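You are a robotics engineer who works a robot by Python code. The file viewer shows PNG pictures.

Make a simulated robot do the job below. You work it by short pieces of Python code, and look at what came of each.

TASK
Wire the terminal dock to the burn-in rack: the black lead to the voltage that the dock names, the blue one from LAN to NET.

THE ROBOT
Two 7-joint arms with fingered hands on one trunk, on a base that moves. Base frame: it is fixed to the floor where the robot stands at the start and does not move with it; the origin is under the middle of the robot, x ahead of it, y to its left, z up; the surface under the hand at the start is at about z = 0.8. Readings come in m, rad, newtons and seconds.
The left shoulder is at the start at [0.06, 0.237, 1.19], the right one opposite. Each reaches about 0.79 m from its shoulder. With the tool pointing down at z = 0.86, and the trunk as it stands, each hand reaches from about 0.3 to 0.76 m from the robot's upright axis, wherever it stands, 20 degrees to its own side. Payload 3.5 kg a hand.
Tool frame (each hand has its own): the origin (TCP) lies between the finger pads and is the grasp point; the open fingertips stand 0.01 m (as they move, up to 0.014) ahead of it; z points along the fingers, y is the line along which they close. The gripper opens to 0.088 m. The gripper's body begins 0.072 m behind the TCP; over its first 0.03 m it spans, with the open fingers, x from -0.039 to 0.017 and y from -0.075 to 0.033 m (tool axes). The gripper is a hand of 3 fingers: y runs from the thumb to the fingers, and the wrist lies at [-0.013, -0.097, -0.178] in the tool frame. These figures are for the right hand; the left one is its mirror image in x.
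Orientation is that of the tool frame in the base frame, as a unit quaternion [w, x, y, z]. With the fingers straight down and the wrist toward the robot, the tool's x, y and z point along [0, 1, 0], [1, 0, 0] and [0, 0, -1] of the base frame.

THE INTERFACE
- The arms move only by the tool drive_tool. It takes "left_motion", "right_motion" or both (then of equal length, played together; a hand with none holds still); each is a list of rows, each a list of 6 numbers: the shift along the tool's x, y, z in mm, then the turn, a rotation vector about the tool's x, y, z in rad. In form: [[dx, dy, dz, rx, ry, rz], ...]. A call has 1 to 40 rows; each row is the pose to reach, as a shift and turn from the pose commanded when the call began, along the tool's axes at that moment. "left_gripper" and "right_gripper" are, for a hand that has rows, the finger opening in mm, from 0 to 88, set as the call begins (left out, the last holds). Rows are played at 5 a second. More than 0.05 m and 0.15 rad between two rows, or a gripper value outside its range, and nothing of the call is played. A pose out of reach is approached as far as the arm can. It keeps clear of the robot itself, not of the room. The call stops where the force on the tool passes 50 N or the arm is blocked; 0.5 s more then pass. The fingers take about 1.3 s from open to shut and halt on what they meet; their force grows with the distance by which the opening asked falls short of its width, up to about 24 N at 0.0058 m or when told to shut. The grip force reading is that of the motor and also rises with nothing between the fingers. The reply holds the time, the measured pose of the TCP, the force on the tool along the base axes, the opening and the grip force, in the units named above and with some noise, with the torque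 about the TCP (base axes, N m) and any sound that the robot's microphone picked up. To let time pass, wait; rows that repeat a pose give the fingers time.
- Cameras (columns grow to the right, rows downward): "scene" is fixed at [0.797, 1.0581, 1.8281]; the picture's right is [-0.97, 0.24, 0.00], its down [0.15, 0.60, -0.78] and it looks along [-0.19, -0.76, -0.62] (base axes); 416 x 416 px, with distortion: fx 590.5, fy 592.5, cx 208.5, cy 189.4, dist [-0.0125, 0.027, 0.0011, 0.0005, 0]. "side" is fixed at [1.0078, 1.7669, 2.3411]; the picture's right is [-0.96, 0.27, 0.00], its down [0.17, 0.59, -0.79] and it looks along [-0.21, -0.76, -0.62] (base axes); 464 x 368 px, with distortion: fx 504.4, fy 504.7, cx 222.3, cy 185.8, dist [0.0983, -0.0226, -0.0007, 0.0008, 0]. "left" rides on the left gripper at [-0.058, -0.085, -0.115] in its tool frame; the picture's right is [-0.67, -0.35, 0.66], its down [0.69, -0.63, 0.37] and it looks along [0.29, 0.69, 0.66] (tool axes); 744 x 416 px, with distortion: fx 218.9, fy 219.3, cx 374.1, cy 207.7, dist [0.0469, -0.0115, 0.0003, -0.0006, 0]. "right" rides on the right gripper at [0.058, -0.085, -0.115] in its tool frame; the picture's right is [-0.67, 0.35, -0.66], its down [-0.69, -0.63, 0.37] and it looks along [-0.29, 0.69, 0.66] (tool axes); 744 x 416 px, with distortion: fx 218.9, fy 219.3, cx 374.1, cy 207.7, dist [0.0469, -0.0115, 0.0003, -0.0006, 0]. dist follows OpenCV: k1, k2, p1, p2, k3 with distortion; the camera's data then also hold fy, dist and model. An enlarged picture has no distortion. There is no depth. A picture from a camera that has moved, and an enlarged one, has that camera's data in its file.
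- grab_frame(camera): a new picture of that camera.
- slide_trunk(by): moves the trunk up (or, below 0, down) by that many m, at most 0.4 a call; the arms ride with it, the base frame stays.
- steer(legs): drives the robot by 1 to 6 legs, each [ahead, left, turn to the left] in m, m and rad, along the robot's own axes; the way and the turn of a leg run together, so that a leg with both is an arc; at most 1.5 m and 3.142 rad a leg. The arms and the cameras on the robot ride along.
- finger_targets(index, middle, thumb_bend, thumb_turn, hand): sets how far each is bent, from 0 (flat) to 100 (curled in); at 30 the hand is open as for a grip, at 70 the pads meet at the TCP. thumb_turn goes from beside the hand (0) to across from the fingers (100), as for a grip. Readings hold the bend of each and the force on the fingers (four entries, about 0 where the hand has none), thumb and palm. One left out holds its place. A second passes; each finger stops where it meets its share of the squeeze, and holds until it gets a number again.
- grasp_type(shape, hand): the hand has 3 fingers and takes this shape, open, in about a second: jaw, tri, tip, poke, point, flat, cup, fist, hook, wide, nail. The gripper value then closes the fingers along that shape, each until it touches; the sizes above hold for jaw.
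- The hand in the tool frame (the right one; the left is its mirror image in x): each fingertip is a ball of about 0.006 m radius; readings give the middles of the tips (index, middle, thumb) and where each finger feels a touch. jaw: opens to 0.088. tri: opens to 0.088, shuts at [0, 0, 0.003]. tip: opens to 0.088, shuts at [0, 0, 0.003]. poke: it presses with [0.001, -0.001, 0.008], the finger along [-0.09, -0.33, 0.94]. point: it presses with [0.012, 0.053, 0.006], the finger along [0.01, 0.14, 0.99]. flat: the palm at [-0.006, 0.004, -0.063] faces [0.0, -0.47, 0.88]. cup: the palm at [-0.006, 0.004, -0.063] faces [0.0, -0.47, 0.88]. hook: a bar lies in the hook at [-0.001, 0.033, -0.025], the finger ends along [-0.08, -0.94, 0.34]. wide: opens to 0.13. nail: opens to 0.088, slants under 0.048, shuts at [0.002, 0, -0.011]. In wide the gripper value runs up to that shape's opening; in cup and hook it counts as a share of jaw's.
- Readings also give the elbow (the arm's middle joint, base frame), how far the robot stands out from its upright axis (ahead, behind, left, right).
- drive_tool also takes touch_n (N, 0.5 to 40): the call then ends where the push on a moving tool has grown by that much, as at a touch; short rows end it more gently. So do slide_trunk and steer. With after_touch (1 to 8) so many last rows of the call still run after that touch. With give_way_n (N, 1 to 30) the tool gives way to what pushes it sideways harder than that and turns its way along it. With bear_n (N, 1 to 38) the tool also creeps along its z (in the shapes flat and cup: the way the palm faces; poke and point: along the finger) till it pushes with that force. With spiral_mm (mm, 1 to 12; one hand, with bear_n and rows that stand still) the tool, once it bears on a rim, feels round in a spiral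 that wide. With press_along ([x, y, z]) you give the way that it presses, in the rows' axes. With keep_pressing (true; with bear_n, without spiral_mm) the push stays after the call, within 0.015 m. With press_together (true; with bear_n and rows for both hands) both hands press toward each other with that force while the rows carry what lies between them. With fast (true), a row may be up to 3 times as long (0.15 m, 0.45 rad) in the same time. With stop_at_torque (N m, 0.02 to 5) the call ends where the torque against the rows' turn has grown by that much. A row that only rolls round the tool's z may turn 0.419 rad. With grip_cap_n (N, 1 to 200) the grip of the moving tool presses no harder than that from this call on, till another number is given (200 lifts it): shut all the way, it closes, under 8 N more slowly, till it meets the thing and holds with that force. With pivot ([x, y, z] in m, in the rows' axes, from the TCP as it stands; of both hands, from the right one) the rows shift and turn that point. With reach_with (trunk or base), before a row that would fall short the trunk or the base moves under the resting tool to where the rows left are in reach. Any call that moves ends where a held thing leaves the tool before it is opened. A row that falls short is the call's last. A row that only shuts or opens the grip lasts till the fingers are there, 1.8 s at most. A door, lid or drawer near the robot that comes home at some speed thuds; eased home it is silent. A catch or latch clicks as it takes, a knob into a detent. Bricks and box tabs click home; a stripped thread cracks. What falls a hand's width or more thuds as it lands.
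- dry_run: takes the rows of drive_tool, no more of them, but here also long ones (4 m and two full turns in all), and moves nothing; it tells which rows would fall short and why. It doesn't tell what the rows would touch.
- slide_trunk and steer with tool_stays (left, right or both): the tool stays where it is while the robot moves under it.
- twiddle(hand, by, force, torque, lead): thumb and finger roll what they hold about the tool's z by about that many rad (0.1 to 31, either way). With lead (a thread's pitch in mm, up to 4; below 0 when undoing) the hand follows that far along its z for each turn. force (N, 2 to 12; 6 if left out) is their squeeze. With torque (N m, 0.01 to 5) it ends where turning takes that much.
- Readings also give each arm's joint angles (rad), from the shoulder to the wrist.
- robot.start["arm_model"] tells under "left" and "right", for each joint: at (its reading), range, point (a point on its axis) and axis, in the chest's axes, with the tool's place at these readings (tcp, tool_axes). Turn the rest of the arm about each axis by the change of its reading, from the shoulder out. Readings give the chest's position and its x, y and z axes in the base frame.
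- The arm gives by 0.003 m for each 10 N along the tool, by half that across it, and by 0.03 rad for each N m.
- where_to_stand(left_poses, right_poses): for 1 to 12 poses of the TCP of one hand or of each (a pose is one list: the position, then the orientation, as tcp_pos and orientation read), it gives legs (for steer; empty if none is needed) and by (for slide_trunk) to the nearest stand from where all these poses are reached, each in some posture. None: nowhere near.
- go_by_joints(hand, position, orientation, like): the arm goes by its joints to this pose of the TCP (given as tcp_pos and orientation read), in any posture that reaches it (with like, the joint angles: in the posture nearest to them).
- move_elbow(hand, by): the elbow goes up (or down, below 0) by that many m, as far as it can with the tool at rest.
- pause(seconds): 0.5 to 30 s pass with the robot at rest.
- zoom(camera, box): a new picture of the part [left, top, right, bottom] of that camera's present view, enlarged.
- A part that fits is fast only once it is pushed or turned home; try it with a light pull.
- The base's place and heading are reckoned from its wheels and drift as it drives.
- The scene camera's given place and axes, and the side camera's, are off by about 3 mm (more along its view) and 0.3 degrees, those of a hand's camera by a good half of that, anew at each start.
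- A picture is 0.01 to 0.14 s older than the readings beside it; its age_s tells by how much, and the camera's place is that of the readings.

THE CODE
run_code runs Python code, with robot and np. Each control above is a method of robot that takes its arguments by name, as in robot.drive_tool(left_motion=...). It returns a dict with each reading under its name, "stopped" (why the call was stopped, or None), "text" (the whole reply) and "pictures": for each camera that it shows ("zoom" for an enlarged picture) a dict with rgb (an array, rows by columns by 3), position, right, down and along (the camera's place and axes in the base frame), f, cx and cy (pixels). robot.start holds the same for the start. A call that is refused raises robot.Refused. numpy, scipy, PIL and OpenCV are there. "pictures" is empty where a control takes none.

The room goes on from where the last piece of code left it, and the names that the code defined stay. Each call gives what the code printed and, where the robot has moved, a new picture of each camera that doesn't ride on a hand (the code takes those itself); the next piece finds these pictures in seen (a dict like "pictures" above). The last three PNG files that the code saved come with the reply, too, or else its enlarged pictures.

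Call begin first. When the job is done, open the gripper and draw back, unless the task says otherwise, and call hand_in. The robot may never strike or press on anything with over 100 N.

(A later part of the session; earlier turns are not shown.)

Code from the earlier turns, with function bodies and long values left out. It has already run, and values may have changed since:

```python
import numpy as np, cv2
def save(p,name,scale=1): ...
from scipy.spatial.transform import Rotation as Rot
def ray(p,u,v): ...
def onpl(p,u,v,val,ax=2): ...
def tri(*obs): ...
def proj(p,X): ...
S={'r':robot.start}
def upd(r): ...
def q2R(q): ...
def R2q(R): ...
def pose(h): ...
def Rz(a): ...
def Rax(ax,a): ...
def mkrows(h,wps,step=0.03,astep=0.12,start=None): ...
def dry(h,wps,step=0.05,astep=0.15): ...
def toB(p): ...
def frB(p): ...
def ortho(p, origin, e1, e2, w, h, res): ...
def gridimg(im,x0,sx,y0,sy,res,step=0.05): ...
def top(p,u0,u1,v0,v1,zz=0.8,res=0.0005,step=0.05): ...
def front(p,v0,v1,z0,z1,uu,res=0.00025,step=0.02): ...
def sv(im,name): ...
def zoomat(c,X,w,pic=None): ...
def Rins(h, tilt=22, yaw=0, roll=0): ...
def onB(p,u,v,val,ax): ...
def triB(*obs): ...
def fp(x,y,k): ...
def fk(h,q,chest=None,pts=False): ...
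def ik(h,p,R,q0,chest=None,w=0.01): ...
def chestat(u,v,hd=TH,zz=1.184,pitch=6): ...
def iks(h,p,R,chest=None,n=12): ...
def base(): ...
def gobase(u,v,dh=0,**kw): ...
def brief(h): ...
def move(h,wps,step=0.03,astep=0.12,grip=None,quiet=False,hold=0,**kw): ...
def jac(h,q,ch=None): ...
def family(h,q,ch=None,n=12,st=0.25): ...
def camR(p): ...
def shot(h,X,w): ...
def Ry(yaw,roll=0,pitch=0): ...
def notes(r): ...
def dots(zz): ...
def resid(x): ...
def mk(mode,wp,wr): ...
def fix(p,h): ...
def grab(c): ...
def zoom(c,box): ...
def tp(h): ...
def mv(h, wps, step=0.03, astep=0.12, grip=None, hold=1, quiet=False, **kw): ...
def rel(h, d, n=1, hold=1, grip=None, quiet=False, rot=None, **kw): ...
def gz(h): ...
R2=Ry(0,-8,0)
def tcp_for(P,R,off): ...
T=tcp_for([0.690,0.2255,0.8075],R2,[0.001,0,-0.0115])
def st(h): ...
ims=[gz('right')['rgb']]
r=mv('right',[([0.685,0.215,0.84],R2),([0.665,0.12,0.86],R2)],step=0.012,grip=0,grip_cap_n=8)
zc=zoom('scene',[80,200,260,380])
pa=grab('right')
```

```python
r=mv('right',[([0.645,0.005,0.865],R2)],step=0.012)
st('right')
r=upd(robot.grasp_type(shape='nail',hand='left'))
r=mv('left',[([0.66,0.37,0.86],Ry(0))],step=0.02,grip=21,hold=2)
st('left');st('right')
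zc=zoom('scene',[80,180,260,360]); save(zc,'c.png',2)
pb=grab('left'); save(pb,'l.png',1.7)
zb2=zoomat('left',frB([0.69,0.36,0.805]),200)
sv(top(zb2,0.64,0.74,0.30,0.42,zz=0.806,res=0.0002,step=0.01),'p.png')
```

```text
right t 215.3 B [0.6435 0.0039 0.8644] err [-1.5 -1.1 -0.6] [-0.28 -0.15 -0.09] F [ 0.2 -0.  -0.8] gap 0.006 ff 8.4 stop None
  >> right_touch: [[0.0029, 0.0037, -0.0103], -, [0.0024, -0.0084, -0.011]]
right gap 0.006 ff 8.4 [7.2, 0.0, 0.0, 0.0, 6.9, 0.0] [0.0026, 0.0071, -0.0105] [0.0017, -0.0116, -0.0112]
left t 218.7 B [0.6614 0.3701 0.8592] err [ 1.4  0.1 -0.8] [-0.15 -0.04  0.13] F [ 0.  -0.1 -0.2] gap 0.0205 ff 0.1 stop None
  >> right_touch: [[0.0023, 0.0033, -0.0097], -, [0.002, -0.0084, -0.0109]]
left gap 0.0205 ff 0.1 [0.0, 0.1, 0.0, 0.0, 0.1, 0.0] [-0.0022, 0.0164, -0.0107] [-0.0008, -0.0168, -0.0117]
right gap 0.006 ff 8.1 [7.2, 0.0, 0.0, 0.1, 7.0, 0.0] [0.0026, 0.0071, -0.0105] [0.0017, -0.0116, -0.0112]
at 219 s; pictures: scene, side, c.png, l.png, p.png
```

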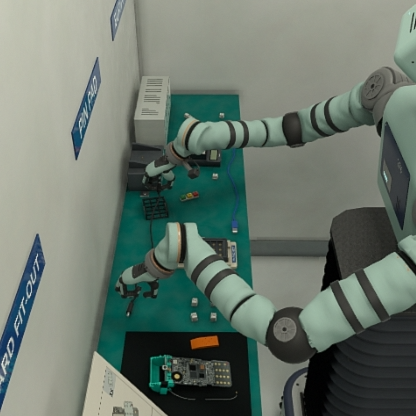

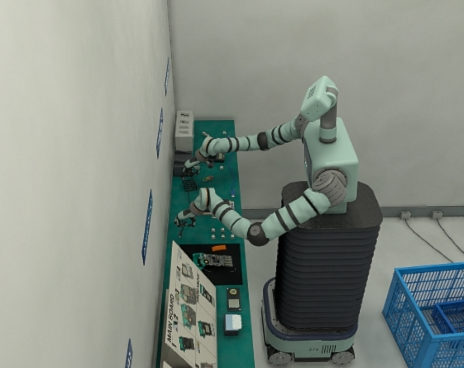

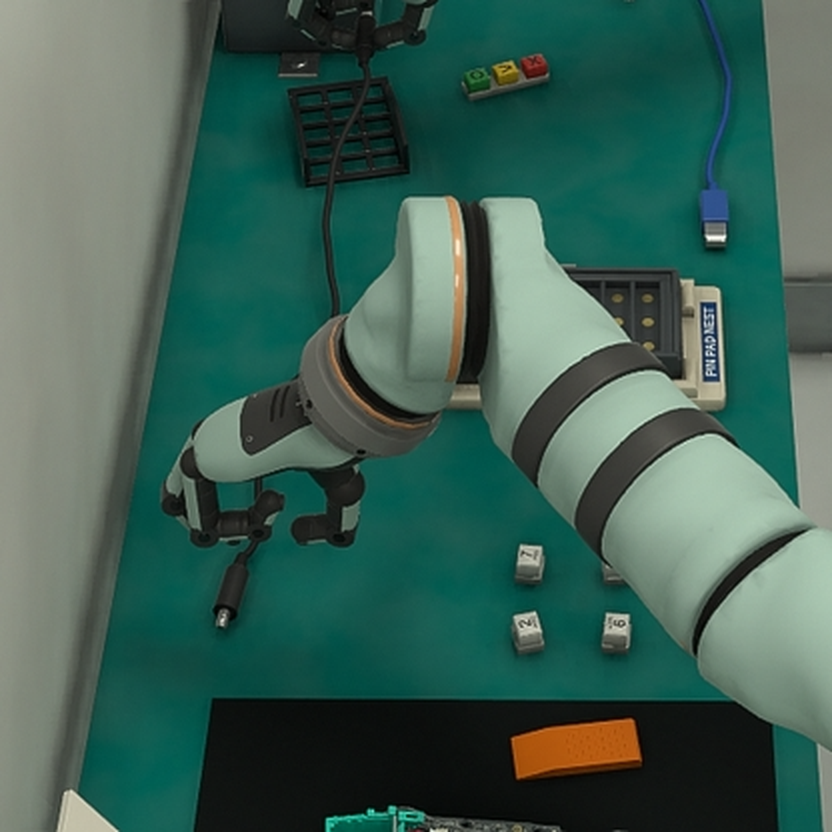

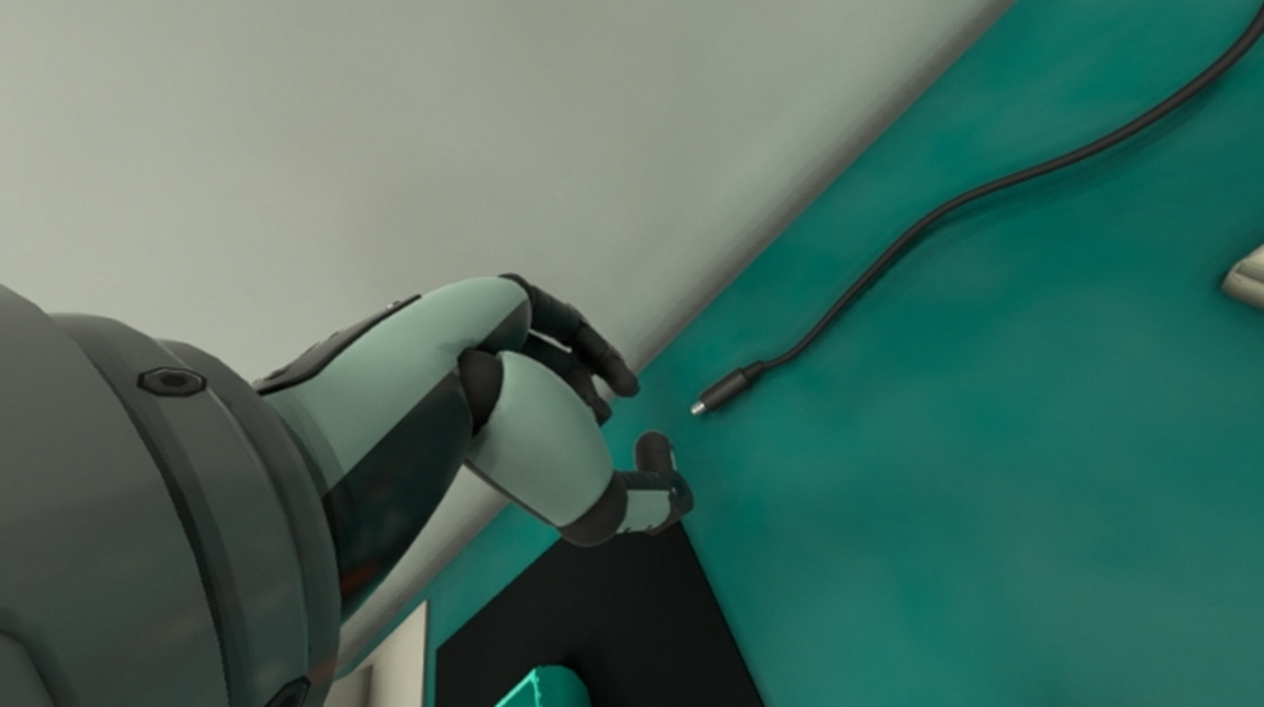

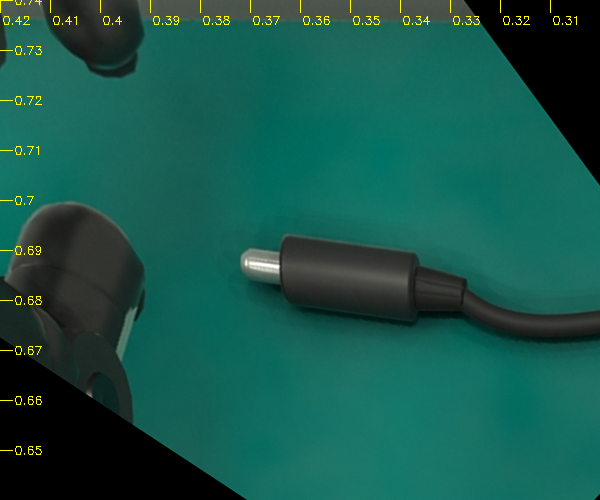

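```python
def nailpick(h,P,R,cap=5,cap2=8):
    sg=1 if h=='right' else -1
    T=tcp_for([P[0],P[1],0.8075],R,[0.0015*sg,0,-0.0115])
    r=mv(h,[(T+[0,0,0.025],R)],step=0.012,hold=2)
    r=mv(h,[(T+[0,0,0.006],R)],step=0.005,hold=2)
    ims=[gz(h)['rgb']]
    r=rel(h,[0,0,-0.010],n=7,hold=0,touch_n=3)
    r=rel(h,[0,0,0],hold=3,bear_n=3)
    r=rel(h,[0,0,0],hold=8,grip=0,grip_cap_n=cap,bear_n=3); st(h)
    ims.append(gz(h)['rgb'])
    r=rel(h,[0,0,0.001],hold=3,grip=0,grip_cap_n=cap2); st(h)
    ims.append(gz(h)['rgb'])
    r=rel(h,[0,0,0.012],n=3,hold=2); st(h)
    ims.append(gz(h)['rgb'])
    sv(np.vstack([np.hstack(ims[:2]),np.hstack(ims[2:])]),'a.png')
R3=Ry(-8,3,0)
nailpick('left',[0.6845,0.3475],R3)
st('right')
zc=zoomat('scene',frB([0.685,0.35,0.82]),70); save(zc,'c.png',1.5)
```

```text
left t 220.3 B [0.6847 0.3494 0.8224] err [-0.1 -0.1  1.3] [0.2  0.13 0.15] F [-0.  -0.1  0. ] gap 0.021 ff 0.1 stop None
  >> right_touch: [[0.0016, 0.0036, -0.0094], -, [0.002, -0.0081, -0.0111]]
left t 221.7 B [0.6838 0.3505 0.8015] err [-0.9  0.9 -0.6] [ 0.25 -0.33 -0.37] F [ 0.   0.3 -0.1] gap 0.021 ff 0.1 stop None
  >> right_touch: [[0.0017, 0.0037, -0.0097], -, [0.0019, -0.0079, -0.0098]]
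left t 223.6 B [0.6848 0.349  0.7965] F [ 0.1 -0.4  0.4] gap 0.021 ff 0.0 [0.8, 0.1, 0.0, 0.1, 0.0, 0.0] stop stopped in row 7 (left hand): the force on the tool changed by as much as was asked; the commanded pose now lies on the row's line, as far along as the tool got
  >> left_touch: [[-0.0051, 0.0128, -0.0039], -, -]
  >> right_touch: [[0.0019, 0.0042, -0.01], -, [0.0017, -0.008, -0.011]]
  >> stopped in row 7 (left hand): the force on the tool changed by as much as was asked; the commanded pose now lies on the row's line, as far along as the tool got
left t 224.6 B [0.6848 0.3489 0.7965] F [ 0.  -0.   2.7] gap 0.021 ff 0.0 [2.6, 0.1, 0.0, 0.0, 0.0, 0.0] stop None
  >> left_touch: [[-0.0054, 0.0129, -0.0043], -, -]
  >> right_touch: [[0.0016, 0.005, -0.0103], -, [0.0024, -0.008, -0.0105]]
left t 227.8 B [0.685  0.3484 0.7948] F [ 0.7 -0.4  2.7] gap 0.009 ff 4.8 [5.7, 0.0, 0.0, 0.0, 3.5, 0.1] stop None
  >> left_touch: [[-0.004, 0.0078, -0.0095], -, [-0.0014, -0.0078, -0.0124]]
  >> right_touch: [[0.0031, 0.0035, -0.0097], -, [0.0035, -0.0075, -0.0112]]
left gap 0.009 ff 4.8 [5.7, 0.0, 0.0, 0.0, 3.5, 0.1] [-0.0024, 0.0079, -0.0105] [-0.0019, -0.0126, -0.0113]
left t 228.7 B [0.6851 0.3485 0.7949] F [ 0.5 -0.3  2.6] gap 0.0078 ff 8.0 [9.1, 0.0, 0.0, 0.0, 6.7, 0.0] stop None
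  >> left_touch: [[-0.0043, 0.0057, -0.0092], -, [-0.0025, -0.007, -0.0113]]
  >> right_touch: [[0.003, 0.0043, -0.0097], -, [0.0031, -0.0087, -0.0113]]
left gap 0.0078 ff 8.0 [9.1, 0.0, 0.0, 0.0, 6.7, 0.0] [-0.0024, 0.0079, -0.0105] [-0.0017, -0.0123, -0.0125]
left t 229.8 B [0.6858 0.3494 0.8061] F [-0.1 -0.3 -0.4] gap 0.0063 ff 8.3 [6.7, 0.0, 0.1, 0.1, 6.6, 0.0] stop None
  >> left_touch: [[-0.0025, 0.004, -0.0094], -, [-0.0021, -0.0079, -0.0107]]
  >> right_touch: [[0.0022, 0.004, -0.0093], -, [0.0016, -0.0075, -0.0105]]
left gap 0.0063 ff 8.3 [6.7, 0.0, 0.1, 0.1, 6.6, 0.0] [-0.0032, 0.0078, -0.0107] [-0.0017, -0.0123, -0.0125]
right gap 0.0059 ff 7.6 [7.4, 0.0, 0.0, 0.1, 7.3, 0.0] [0.0022, 0.0072, -0.0105] [0.0017, -0.0122, -0.0109]
at 230 s; pictures: scene, side, a.png, c.png
```

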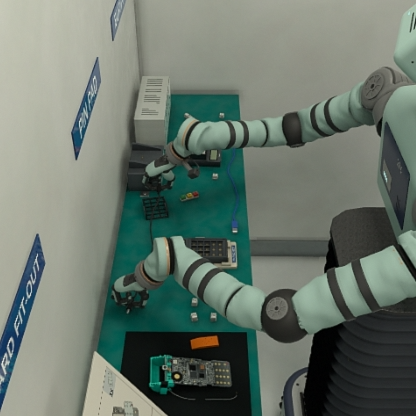

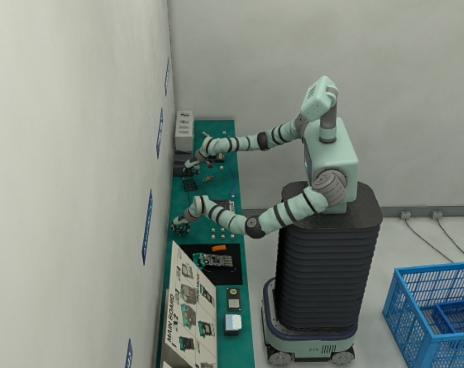

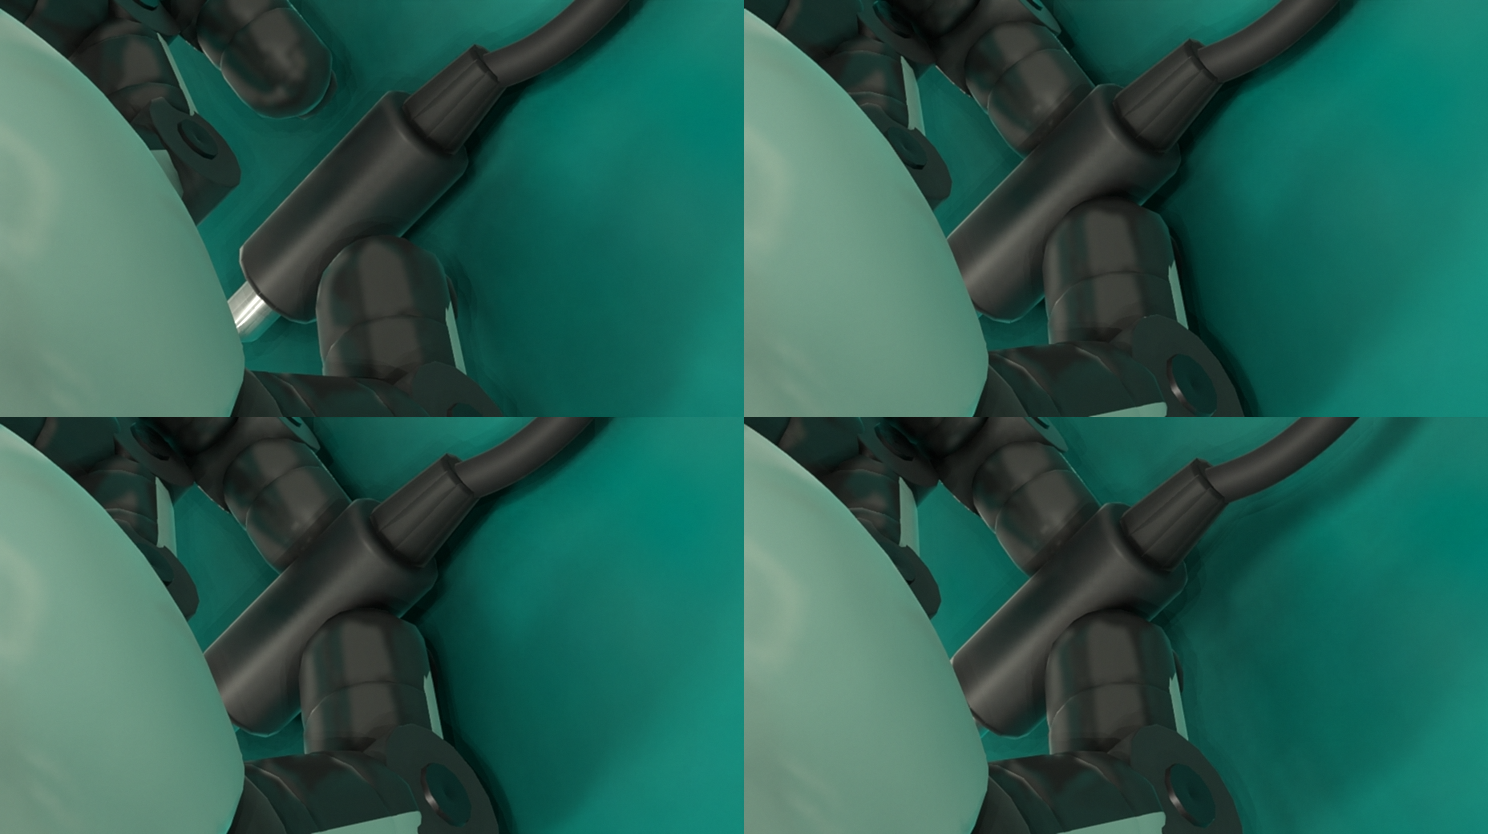

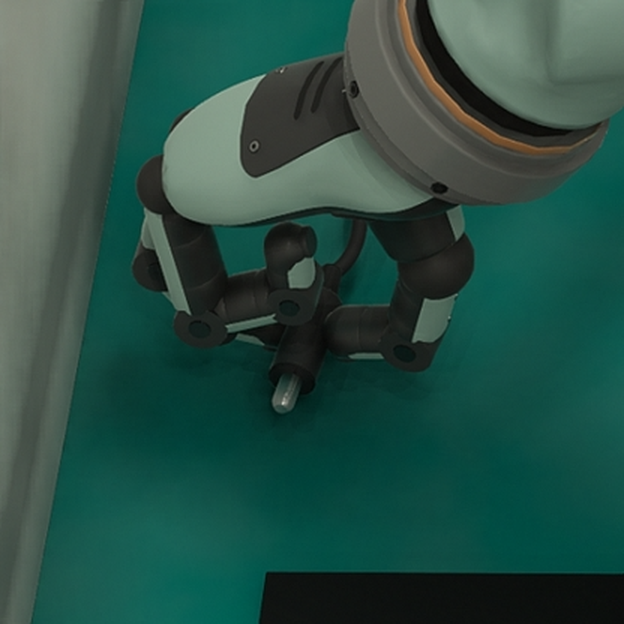

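```python
def mv2(L,Rr,n=None,step=0.02,astep=0.1,hold=1,**kw):
    st_={h:tp(h) for h in ('left','right')}; T={'left':L,'right':Rr}; N=1
    for h in T:
        p0,R0=st_[h]; N=max(N,np.linalg.norm(frB(T[h][0])-p0)/step,np.linalg.norm(Rot.from_matrix(R0.T@T[h][1]).as_rotvec())/astep)
    N=int(np.ceil(N)) if n is None else n; a={}
    for h in T:
        p0,R0=st_[h]; d=np.r_[R0.T@(frB(T[h][0])-p0)*1000,Rot.from_matrix(R0.T@T[h][1]).as_rotvec()]
        rows=[[float(x) for x in d*(i+1)/N] for i in range(N)]; a[h+'_motion']=rows+[rows[-1]]*hold
    r=upd(robot.drive_tool(**a,**kw))
    for h in T:
        p,R=tp(h); print(h,'t',r['time'],'B',toB(p),'err',((toB(p)-T[h][0])*1000).round(1),np.degrees(toB(Rot.from_matrix(R@T[h][1].T).as_rotvec())).round(1),'F',toB(r[h+'_ft_force']).round(1),'gap',r[h+'_finger_gap'],'el',toB(r[h+'_elbow']).round(2),np.round(r[h+'_joint angles'],2))
    notes(r); return r
def notes(r,touch=False):
    for l in r['text'].split('\n'):
        k=l.split(':')[0]
        if not any(k==a+b for a in ('left_','right_') for b in ('tcp_pos','orientation','ft_force','moment','finger_gap','finger_force','shape','bend','finger forces','fingertips','joint angles','elbow','mean force','x' if touch else 'touch')) and k not in ('time','trunk travel left (down, up)','robot x, y, heading','stands out','chest position','chest axes') and 'joints allow' not in k: print('  >>',l)
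r=mv2(([0.67,0.345,0.90],Ry(-8,3,0)),([0.645,0.015,0.92],R2),step=0.012)
if not r['stopped']: r=mv2(([0.60,0.355,0.98],Ry(-25,3,0)),([0.60,0.04,0.98],Ry(25,-8,0)),step=0.015)
print(S['r']['stands out'])
```

```text
left t 232.6 B [0.6688 0.3456 0.8997] err [-1.2  0.6 -0.3] [-0.2  0.2  0.1] F [0.5 0.3 0.1] gap 0.0062 el [0.38 0.58 1.05] [ 1.11  0.41 -0.84  1.33  0.97 -1.56  1.26]
right t 232.6 B [0.6447 0.0167 0.9215] err [-0.3  1.7  1.5] [-0.3 -0.1 -0. ] F [-0.6 -0.4 -0.4] gap 0.0064 el [ 0.3  -0.09  1.01] [ 0.73  0.67 -0.33  1.64  0.98 -1.76  0.99]
left t 235.1 B [0.6009 0.355  0.9814] err [ 0.9 -0.   1.4] [ 0.2  0.2 -0.2] F [-0.2  1.  -0.4] gap 0.0062 el [0.38 0.64 1.08] [ 1.12  0.61 -0.78  1.74  1.31 -1.74  1.18]
right t 235.1 B [0.5989 0.039  0.9793] err [-1.1 -1.  -0.7] [0.2 0.3 0.2] F [-0.3 -0.2  0.2] gap 0.0058 el [ 0.3  -0.12  1.03] [ 0.75  0.79 -0.27  1.81  1.43 -1.87  0.72]
[0.587, 0.255, 0.41, 0.5]
at 235 s; pictures: scene, side
```

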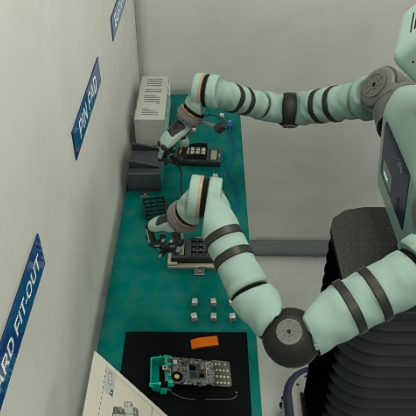

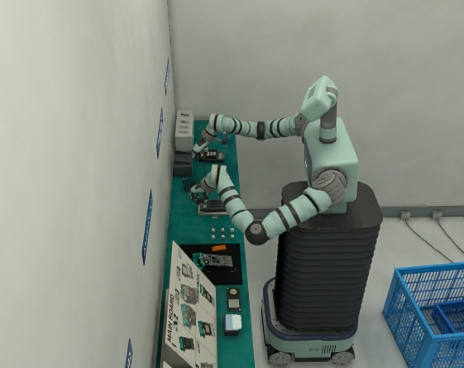

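```python
r=mv2(([0.59,0.325,0.97],Rins('left',3,35)),([0.59,0.04,0.97],Rins('right',8,-35)),step=0.015,astep=0.08)
if not r['stopped']: r=mv2(([0.59,0.29,0.96],Rins('left',3)),([0.59,0.04,0.96],Rins('right',8)),step=0.015,astep=0.08)
print(S['r']['stands out'])
pa=grab('right'); save(pa,'r.png',1.7)
pb=grab('left'); save(pb,'l.png',1.7)
```

```text
left t 236.9 B [0.589  0.3257 0.969 ] err [-1.   0.7 -1. ] [-0.1  0.2  0.2] F [-0.4 -0.6 -0.2] gap 0.0058 el [0.37 0.63 1.07] [ 1.09  0.58 -0.74  1.66  1.47 -1.51  0.52]
right t 236.9 B [0.5918 0.0408 0.9714] err [1.8 0.8 1.4] [-0.  -0.4 -0.3] F [-1.1  0.  -0.1] gap 0.0059 el [ 0.28 -0.13  1.02] [ 0.68  0.78 -0.16  1.74  1.66 -1.74  0.05]
left t 238.9 B [0.5903 0.2896 0.9608] err [ 0.3 -0.4  0.8] [-0.2 -0.   0.2] F [-0.6  0.4 -1.3] gap 0.0058 el [0.39 0.58 1.08] [ 1.17  0.44 -0.71  1.33  1.86 -1.58 -0.24]
right t 238.9 B [0.5879 0.0388 0.9584] err [-2.1 -1.2 -1.6] [0.3 0.5 0.4] F [-0.6  1.  -0.3] gap 0.0059 el [ 0.31 -0.11  1.04] [ 0.8   0.76 -0.19  1.44  2.12 -2.01 -0.51]
[0.591, 0.255, 0.362, 0.487]
at 239 s; pictures: scene, side, r.png, l.png
```

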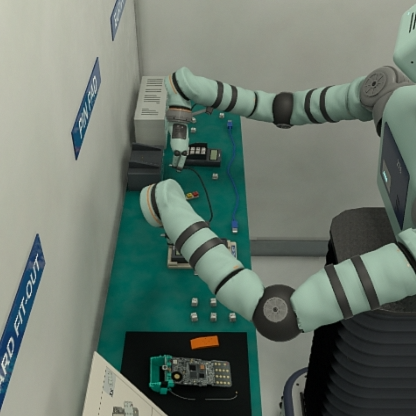

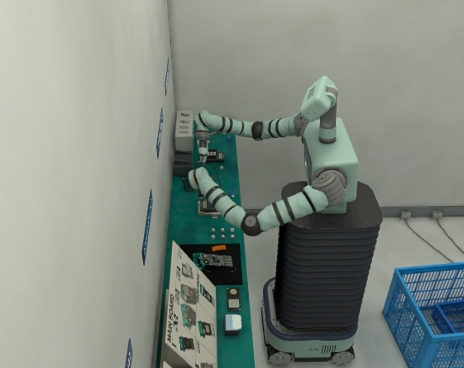

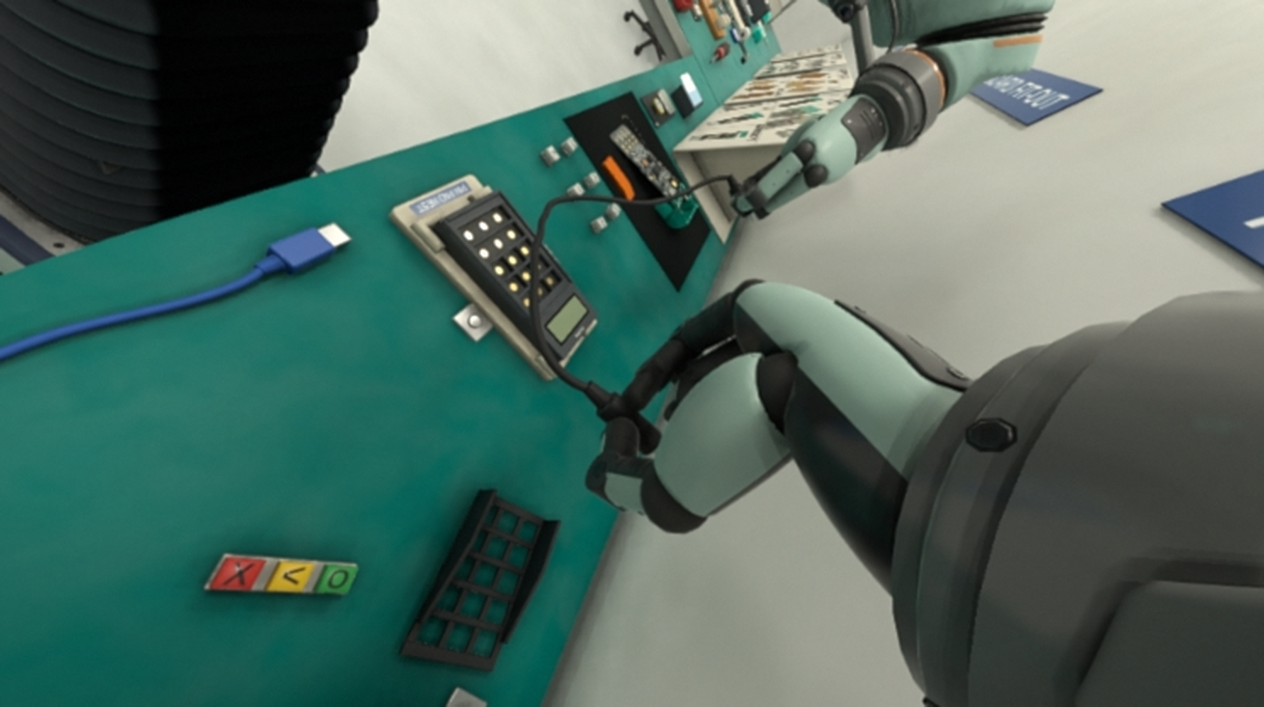

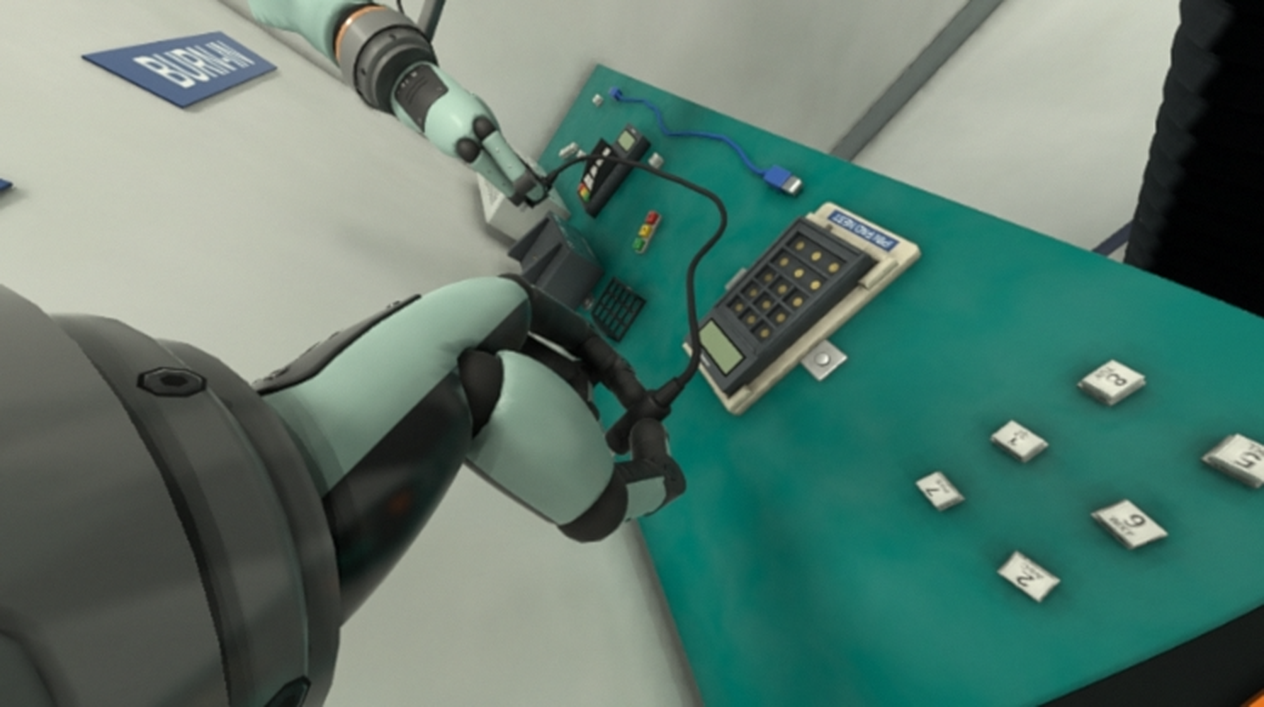

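```python
r=gobase(0.055,-0.07)
st('left');st('right')
pa=grab('right'); save(pa,'r.png',1.7)
pb=grab('left'); save(pb,'l.png',1.7)
def tpt(h,off): p,R=tp(h); return p+R@np.array(off)
a=zoomat('right',tpt('left',[0.01,0,-0.01]),125); b=zoomat('left',tpt('right',[-0.01,0,-0.01]),125)
sv(np.hstack([a['rgb'],b['rgb']]),'a.png')
print(toB(tp('left')[0]),toB(tp('right')[0]))
```

```text
base [ 0.0523 -0.0624 -0.0812] None
left gap 0.0058 ff 7.5 [6.3, 0.0, 0.0, 0.0, 6.2, 0.0] [-0.0035, 0.0073, -0.01] [-0.0017, -0.0123, -0.0125]
right gap 0.0066 ff 3.8 [2.8, 0.0, 0.0, 0.1, 3.0, 0.0] [0.0034, 0.008, -0.0103] [0.0033, -0.0119, -0.011]
[ 0.5896 -0.0746  0.9605] [ 0.5859 -0.3241  0.9585]
at 242 s; pictures: scene, side, r.png, l.png, a.png
```

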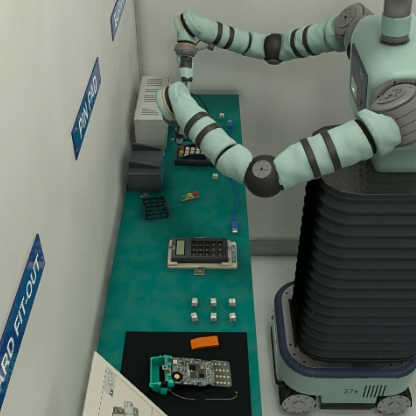

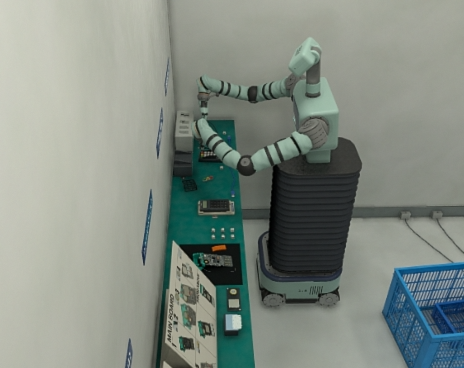

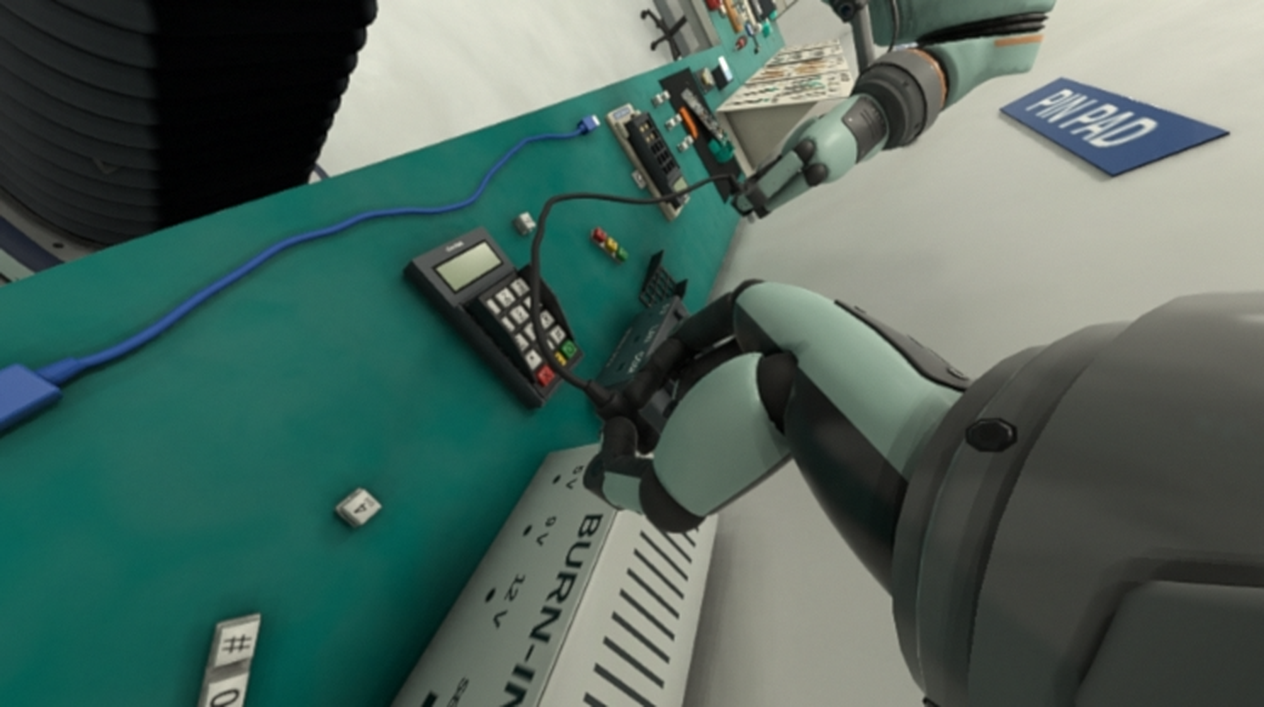

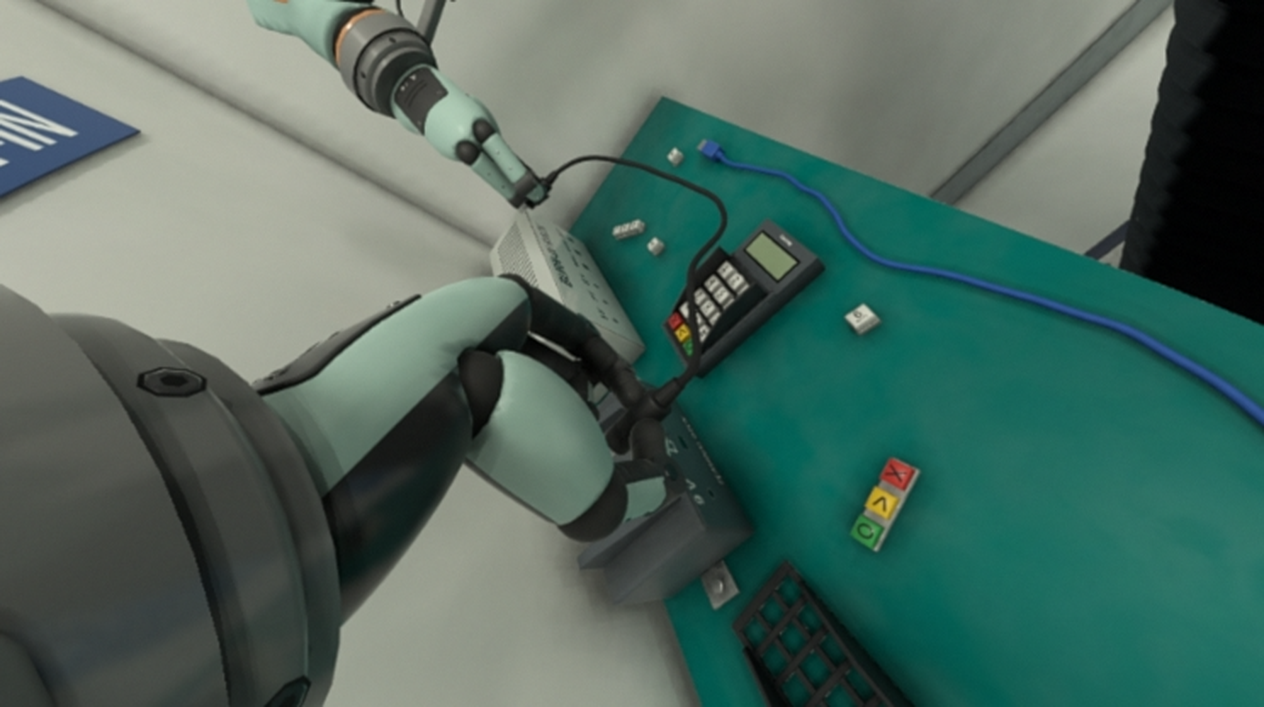

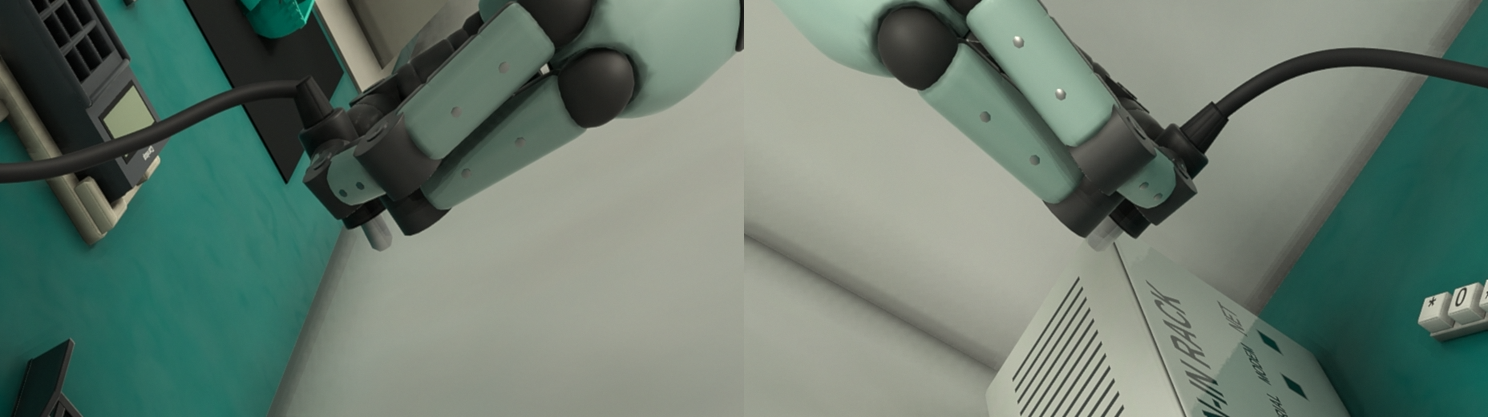

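```python
def virt(p,X,span=0.06,N=700,up=(0,0,1.)):
    # virtual pinhole view centred on X (base frame), upright
    a=np.array(X)-p['position']; d=np.linalg.norm(a); a/=d
    rt=np.cross(a,up); rt/=np.linalg.norm(rt); dn=np.cross(a,rt); f=N*d/span
    q={'position':p['position'],'right':rt,'down':dn,'along':a,'f':f,'cx':N/2,'cy':N/2,'tool':p.get('tool')}
    Kp=np.array([[p['f'],0,p['cx']],[0,p.get('fy',p['f']),p['cy']],[0,0,1]]); Kq=np.array([[f,0,N/2],[0,f,N/2],[0,0,1]])
    H=Kp@camR(p).T@camR(q)@np.linalg.inv(Kq)
    q['rgb']=cv2.warpPerspective(np.asarray(p['rgb']).astype(np.uint8),H,(N,N),flags=cv2.INTER_CUBIC|cv2.WARP_INVERSE_MAP)
    return q
def look(c,X,span=0.06,N=700,w=None):
    return virt(zoomat(c,X,w or (124 if c in('left','right') else 70)),X,span,N)
def gam(im,g=0.6): return (255*(im/255.)**g).astype(np.uint8)
def show(ps,name='a.png',g=0.65): sv(gam(np.hstack([p['rgb'] if isinstance(p,dict) else p for p in ps]),g),name)
RL=Rins('left',3); RR=Rins('right',8)
r=mv2(([0.592,-0.088,0.87],RL),([0.585,-0.325,0.89],RR),step=0.015,left_gripper=0,right_gripper=0,grip_cap_n=8)
va=look('left',frB([0.642,-0.088,0.835]),0.08); vb=look('right',frB([0.642,-0.088,0.845]),0.08)
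vc=look('right',frB([0.642,-0.339,0.835]),0.08); vd=look('left',frB([0.642,-0.339,0.845]),0.08)
show([va,vb],'a.png'); show([vc,vd],'b.png'); st('left');st('right')
```

```text
left t 243.6 B [ 0.5919 -0.0861  0.869 ] err [-0.1  1.9 -1. ] [-0.1  0.1 -0.2] F [ 0.9  0.5 -1. ] gap 0.0065 el [0.37 0.2  1.04] [ 1.06  0.32 -0.73  1.15  1.71 -1.44 -0.46]
right t 243.6 B [ 0.5848 -0.323   0.8897] err [-0.2  2.  -0.3] [-0.2 -0.   0.4] F [-0.7  0.3 -0.3] gap 0.0066 el [ 0.29 -0.46  1.01] [ 0.7   0.68 -0.18  1.37  1.96 -1.92 -0.68]
left gap 0.0065 ff 8.2 [7.2, 0.1, 0.0, 0.1, 7.2, 0.0] [-0.0025, 0.0067, -0.0111] [-0.0017, -0.0123, -0.0125]
right gap 0.0066 ff 3.8 [2.7, 0.1, 0.0, 0.0, 2.9, 0.1] [0.003, 0.007, -0.0112] [0.0033, -0.0119, -0.011]
at 244 s; pictures: scene, side, a.png, b.png
```

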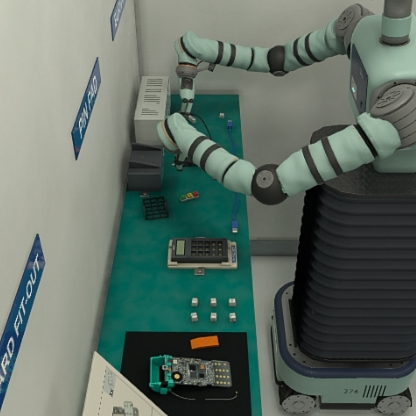

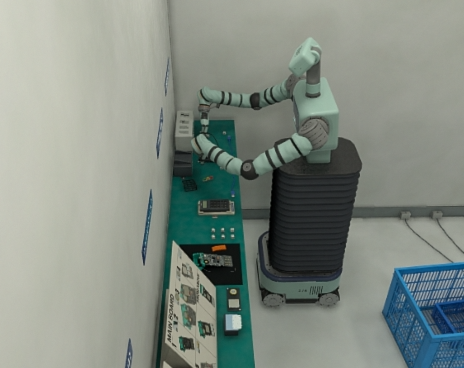

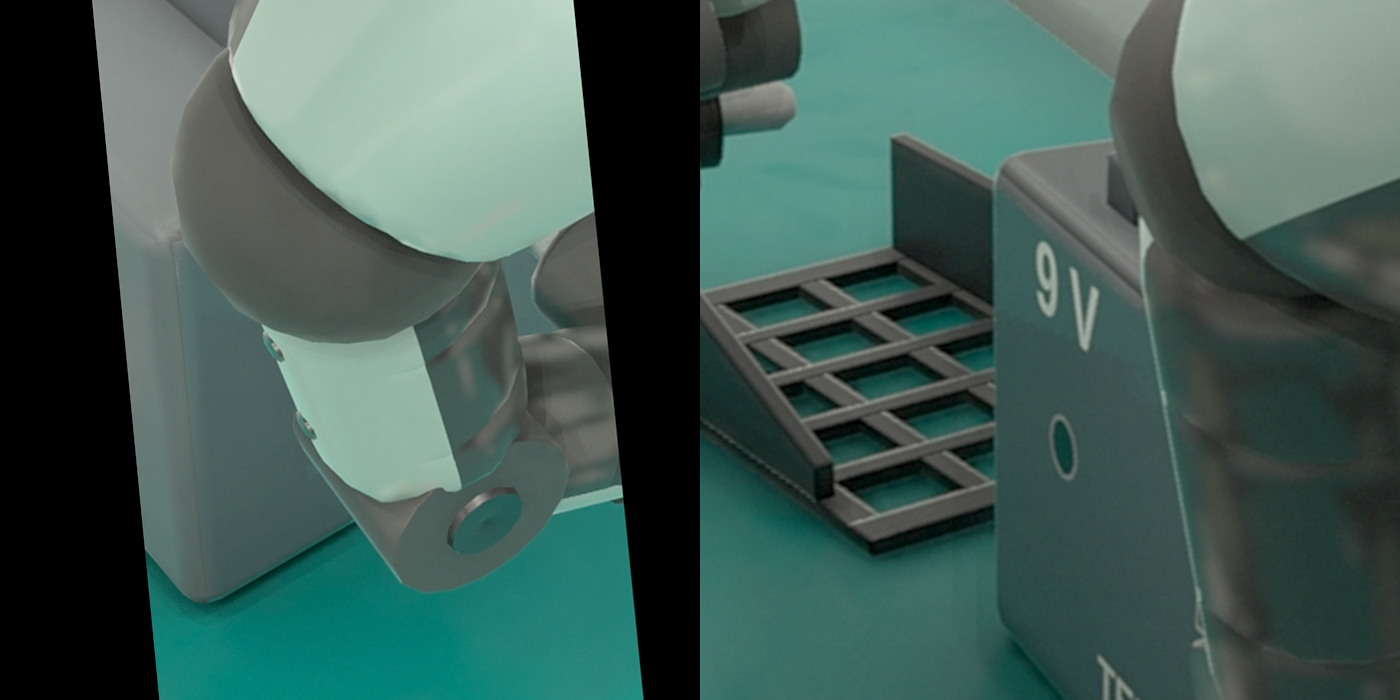

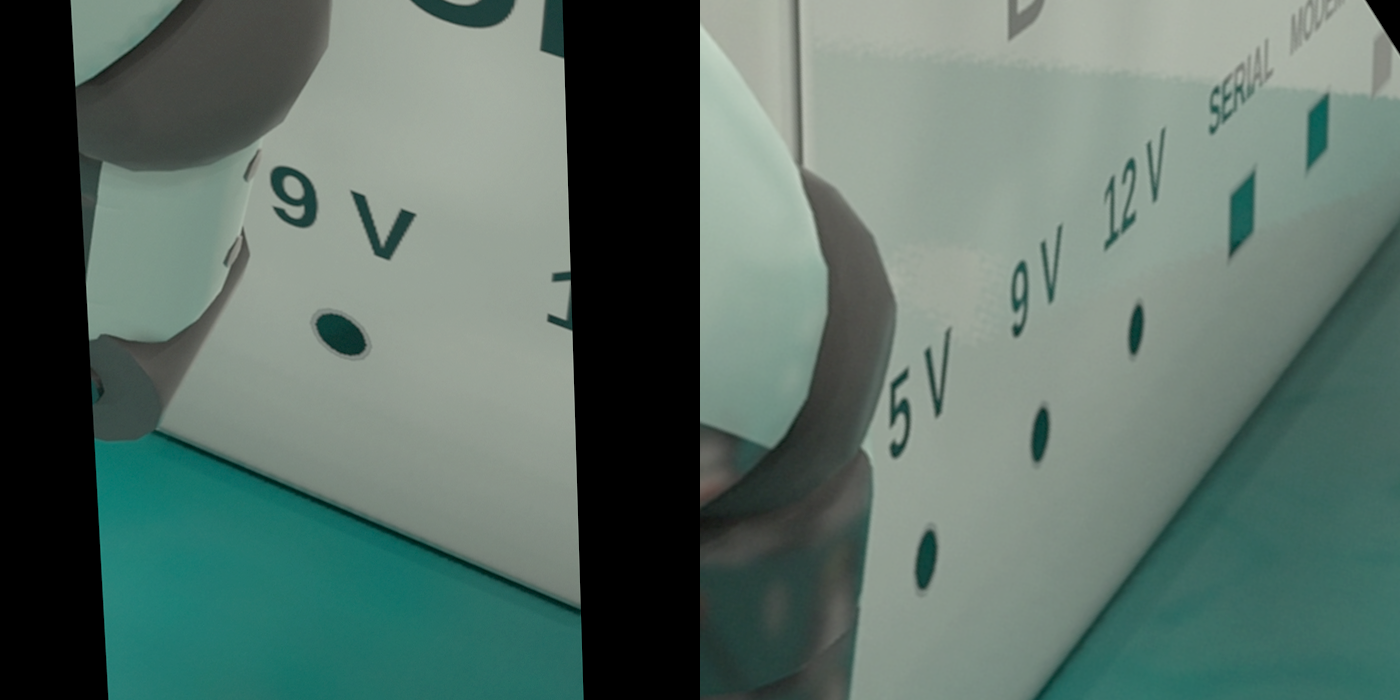

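```python
X,e=tri((vc,341,335),(vd,340,434)); R9=toB(X); print('rack9',R9,e)
print('dock9',onB(vb,364,448,R9[0],0),onB(vb,364,448,R9[2],2))
for n_,uv in dict(v5=(226,560),v12=(436,329),ser=(542,216),mod=(618,132)).items(): print(n_,onB(vd,*uv,R9[2],2))
Xl=tpt('left',[0.004,0,-0.011]); Xr=tpt('right',[-0.004,0,-0.011])
l1=look('left',Xl,0.06); l2=look('right',Xl,0.06); r1=look('right',Xr,0.06); r2=look('left',Xr,0.06)
show([l1,l2],'a.png',0.55); show([r1,r2],'b.png',0.55)
```

```text
rack9 [ 0.6428 -0.3372  0.8354] [0.0003, 0.0003]
dock9 [ 0.6428 -0.0902  0.8335] [ 0.6413 -0.0941  0.8354]
v5 [ 0.6424 -0.2994  0.8354]
v12 [ 0.6424 -0.374   0.8354]
ser [ 0.6421 -0.422   0.8354]
mod [ 0.6421 -0.4646  0.8354]
at 244 s; pictures: a.png, b.png
```

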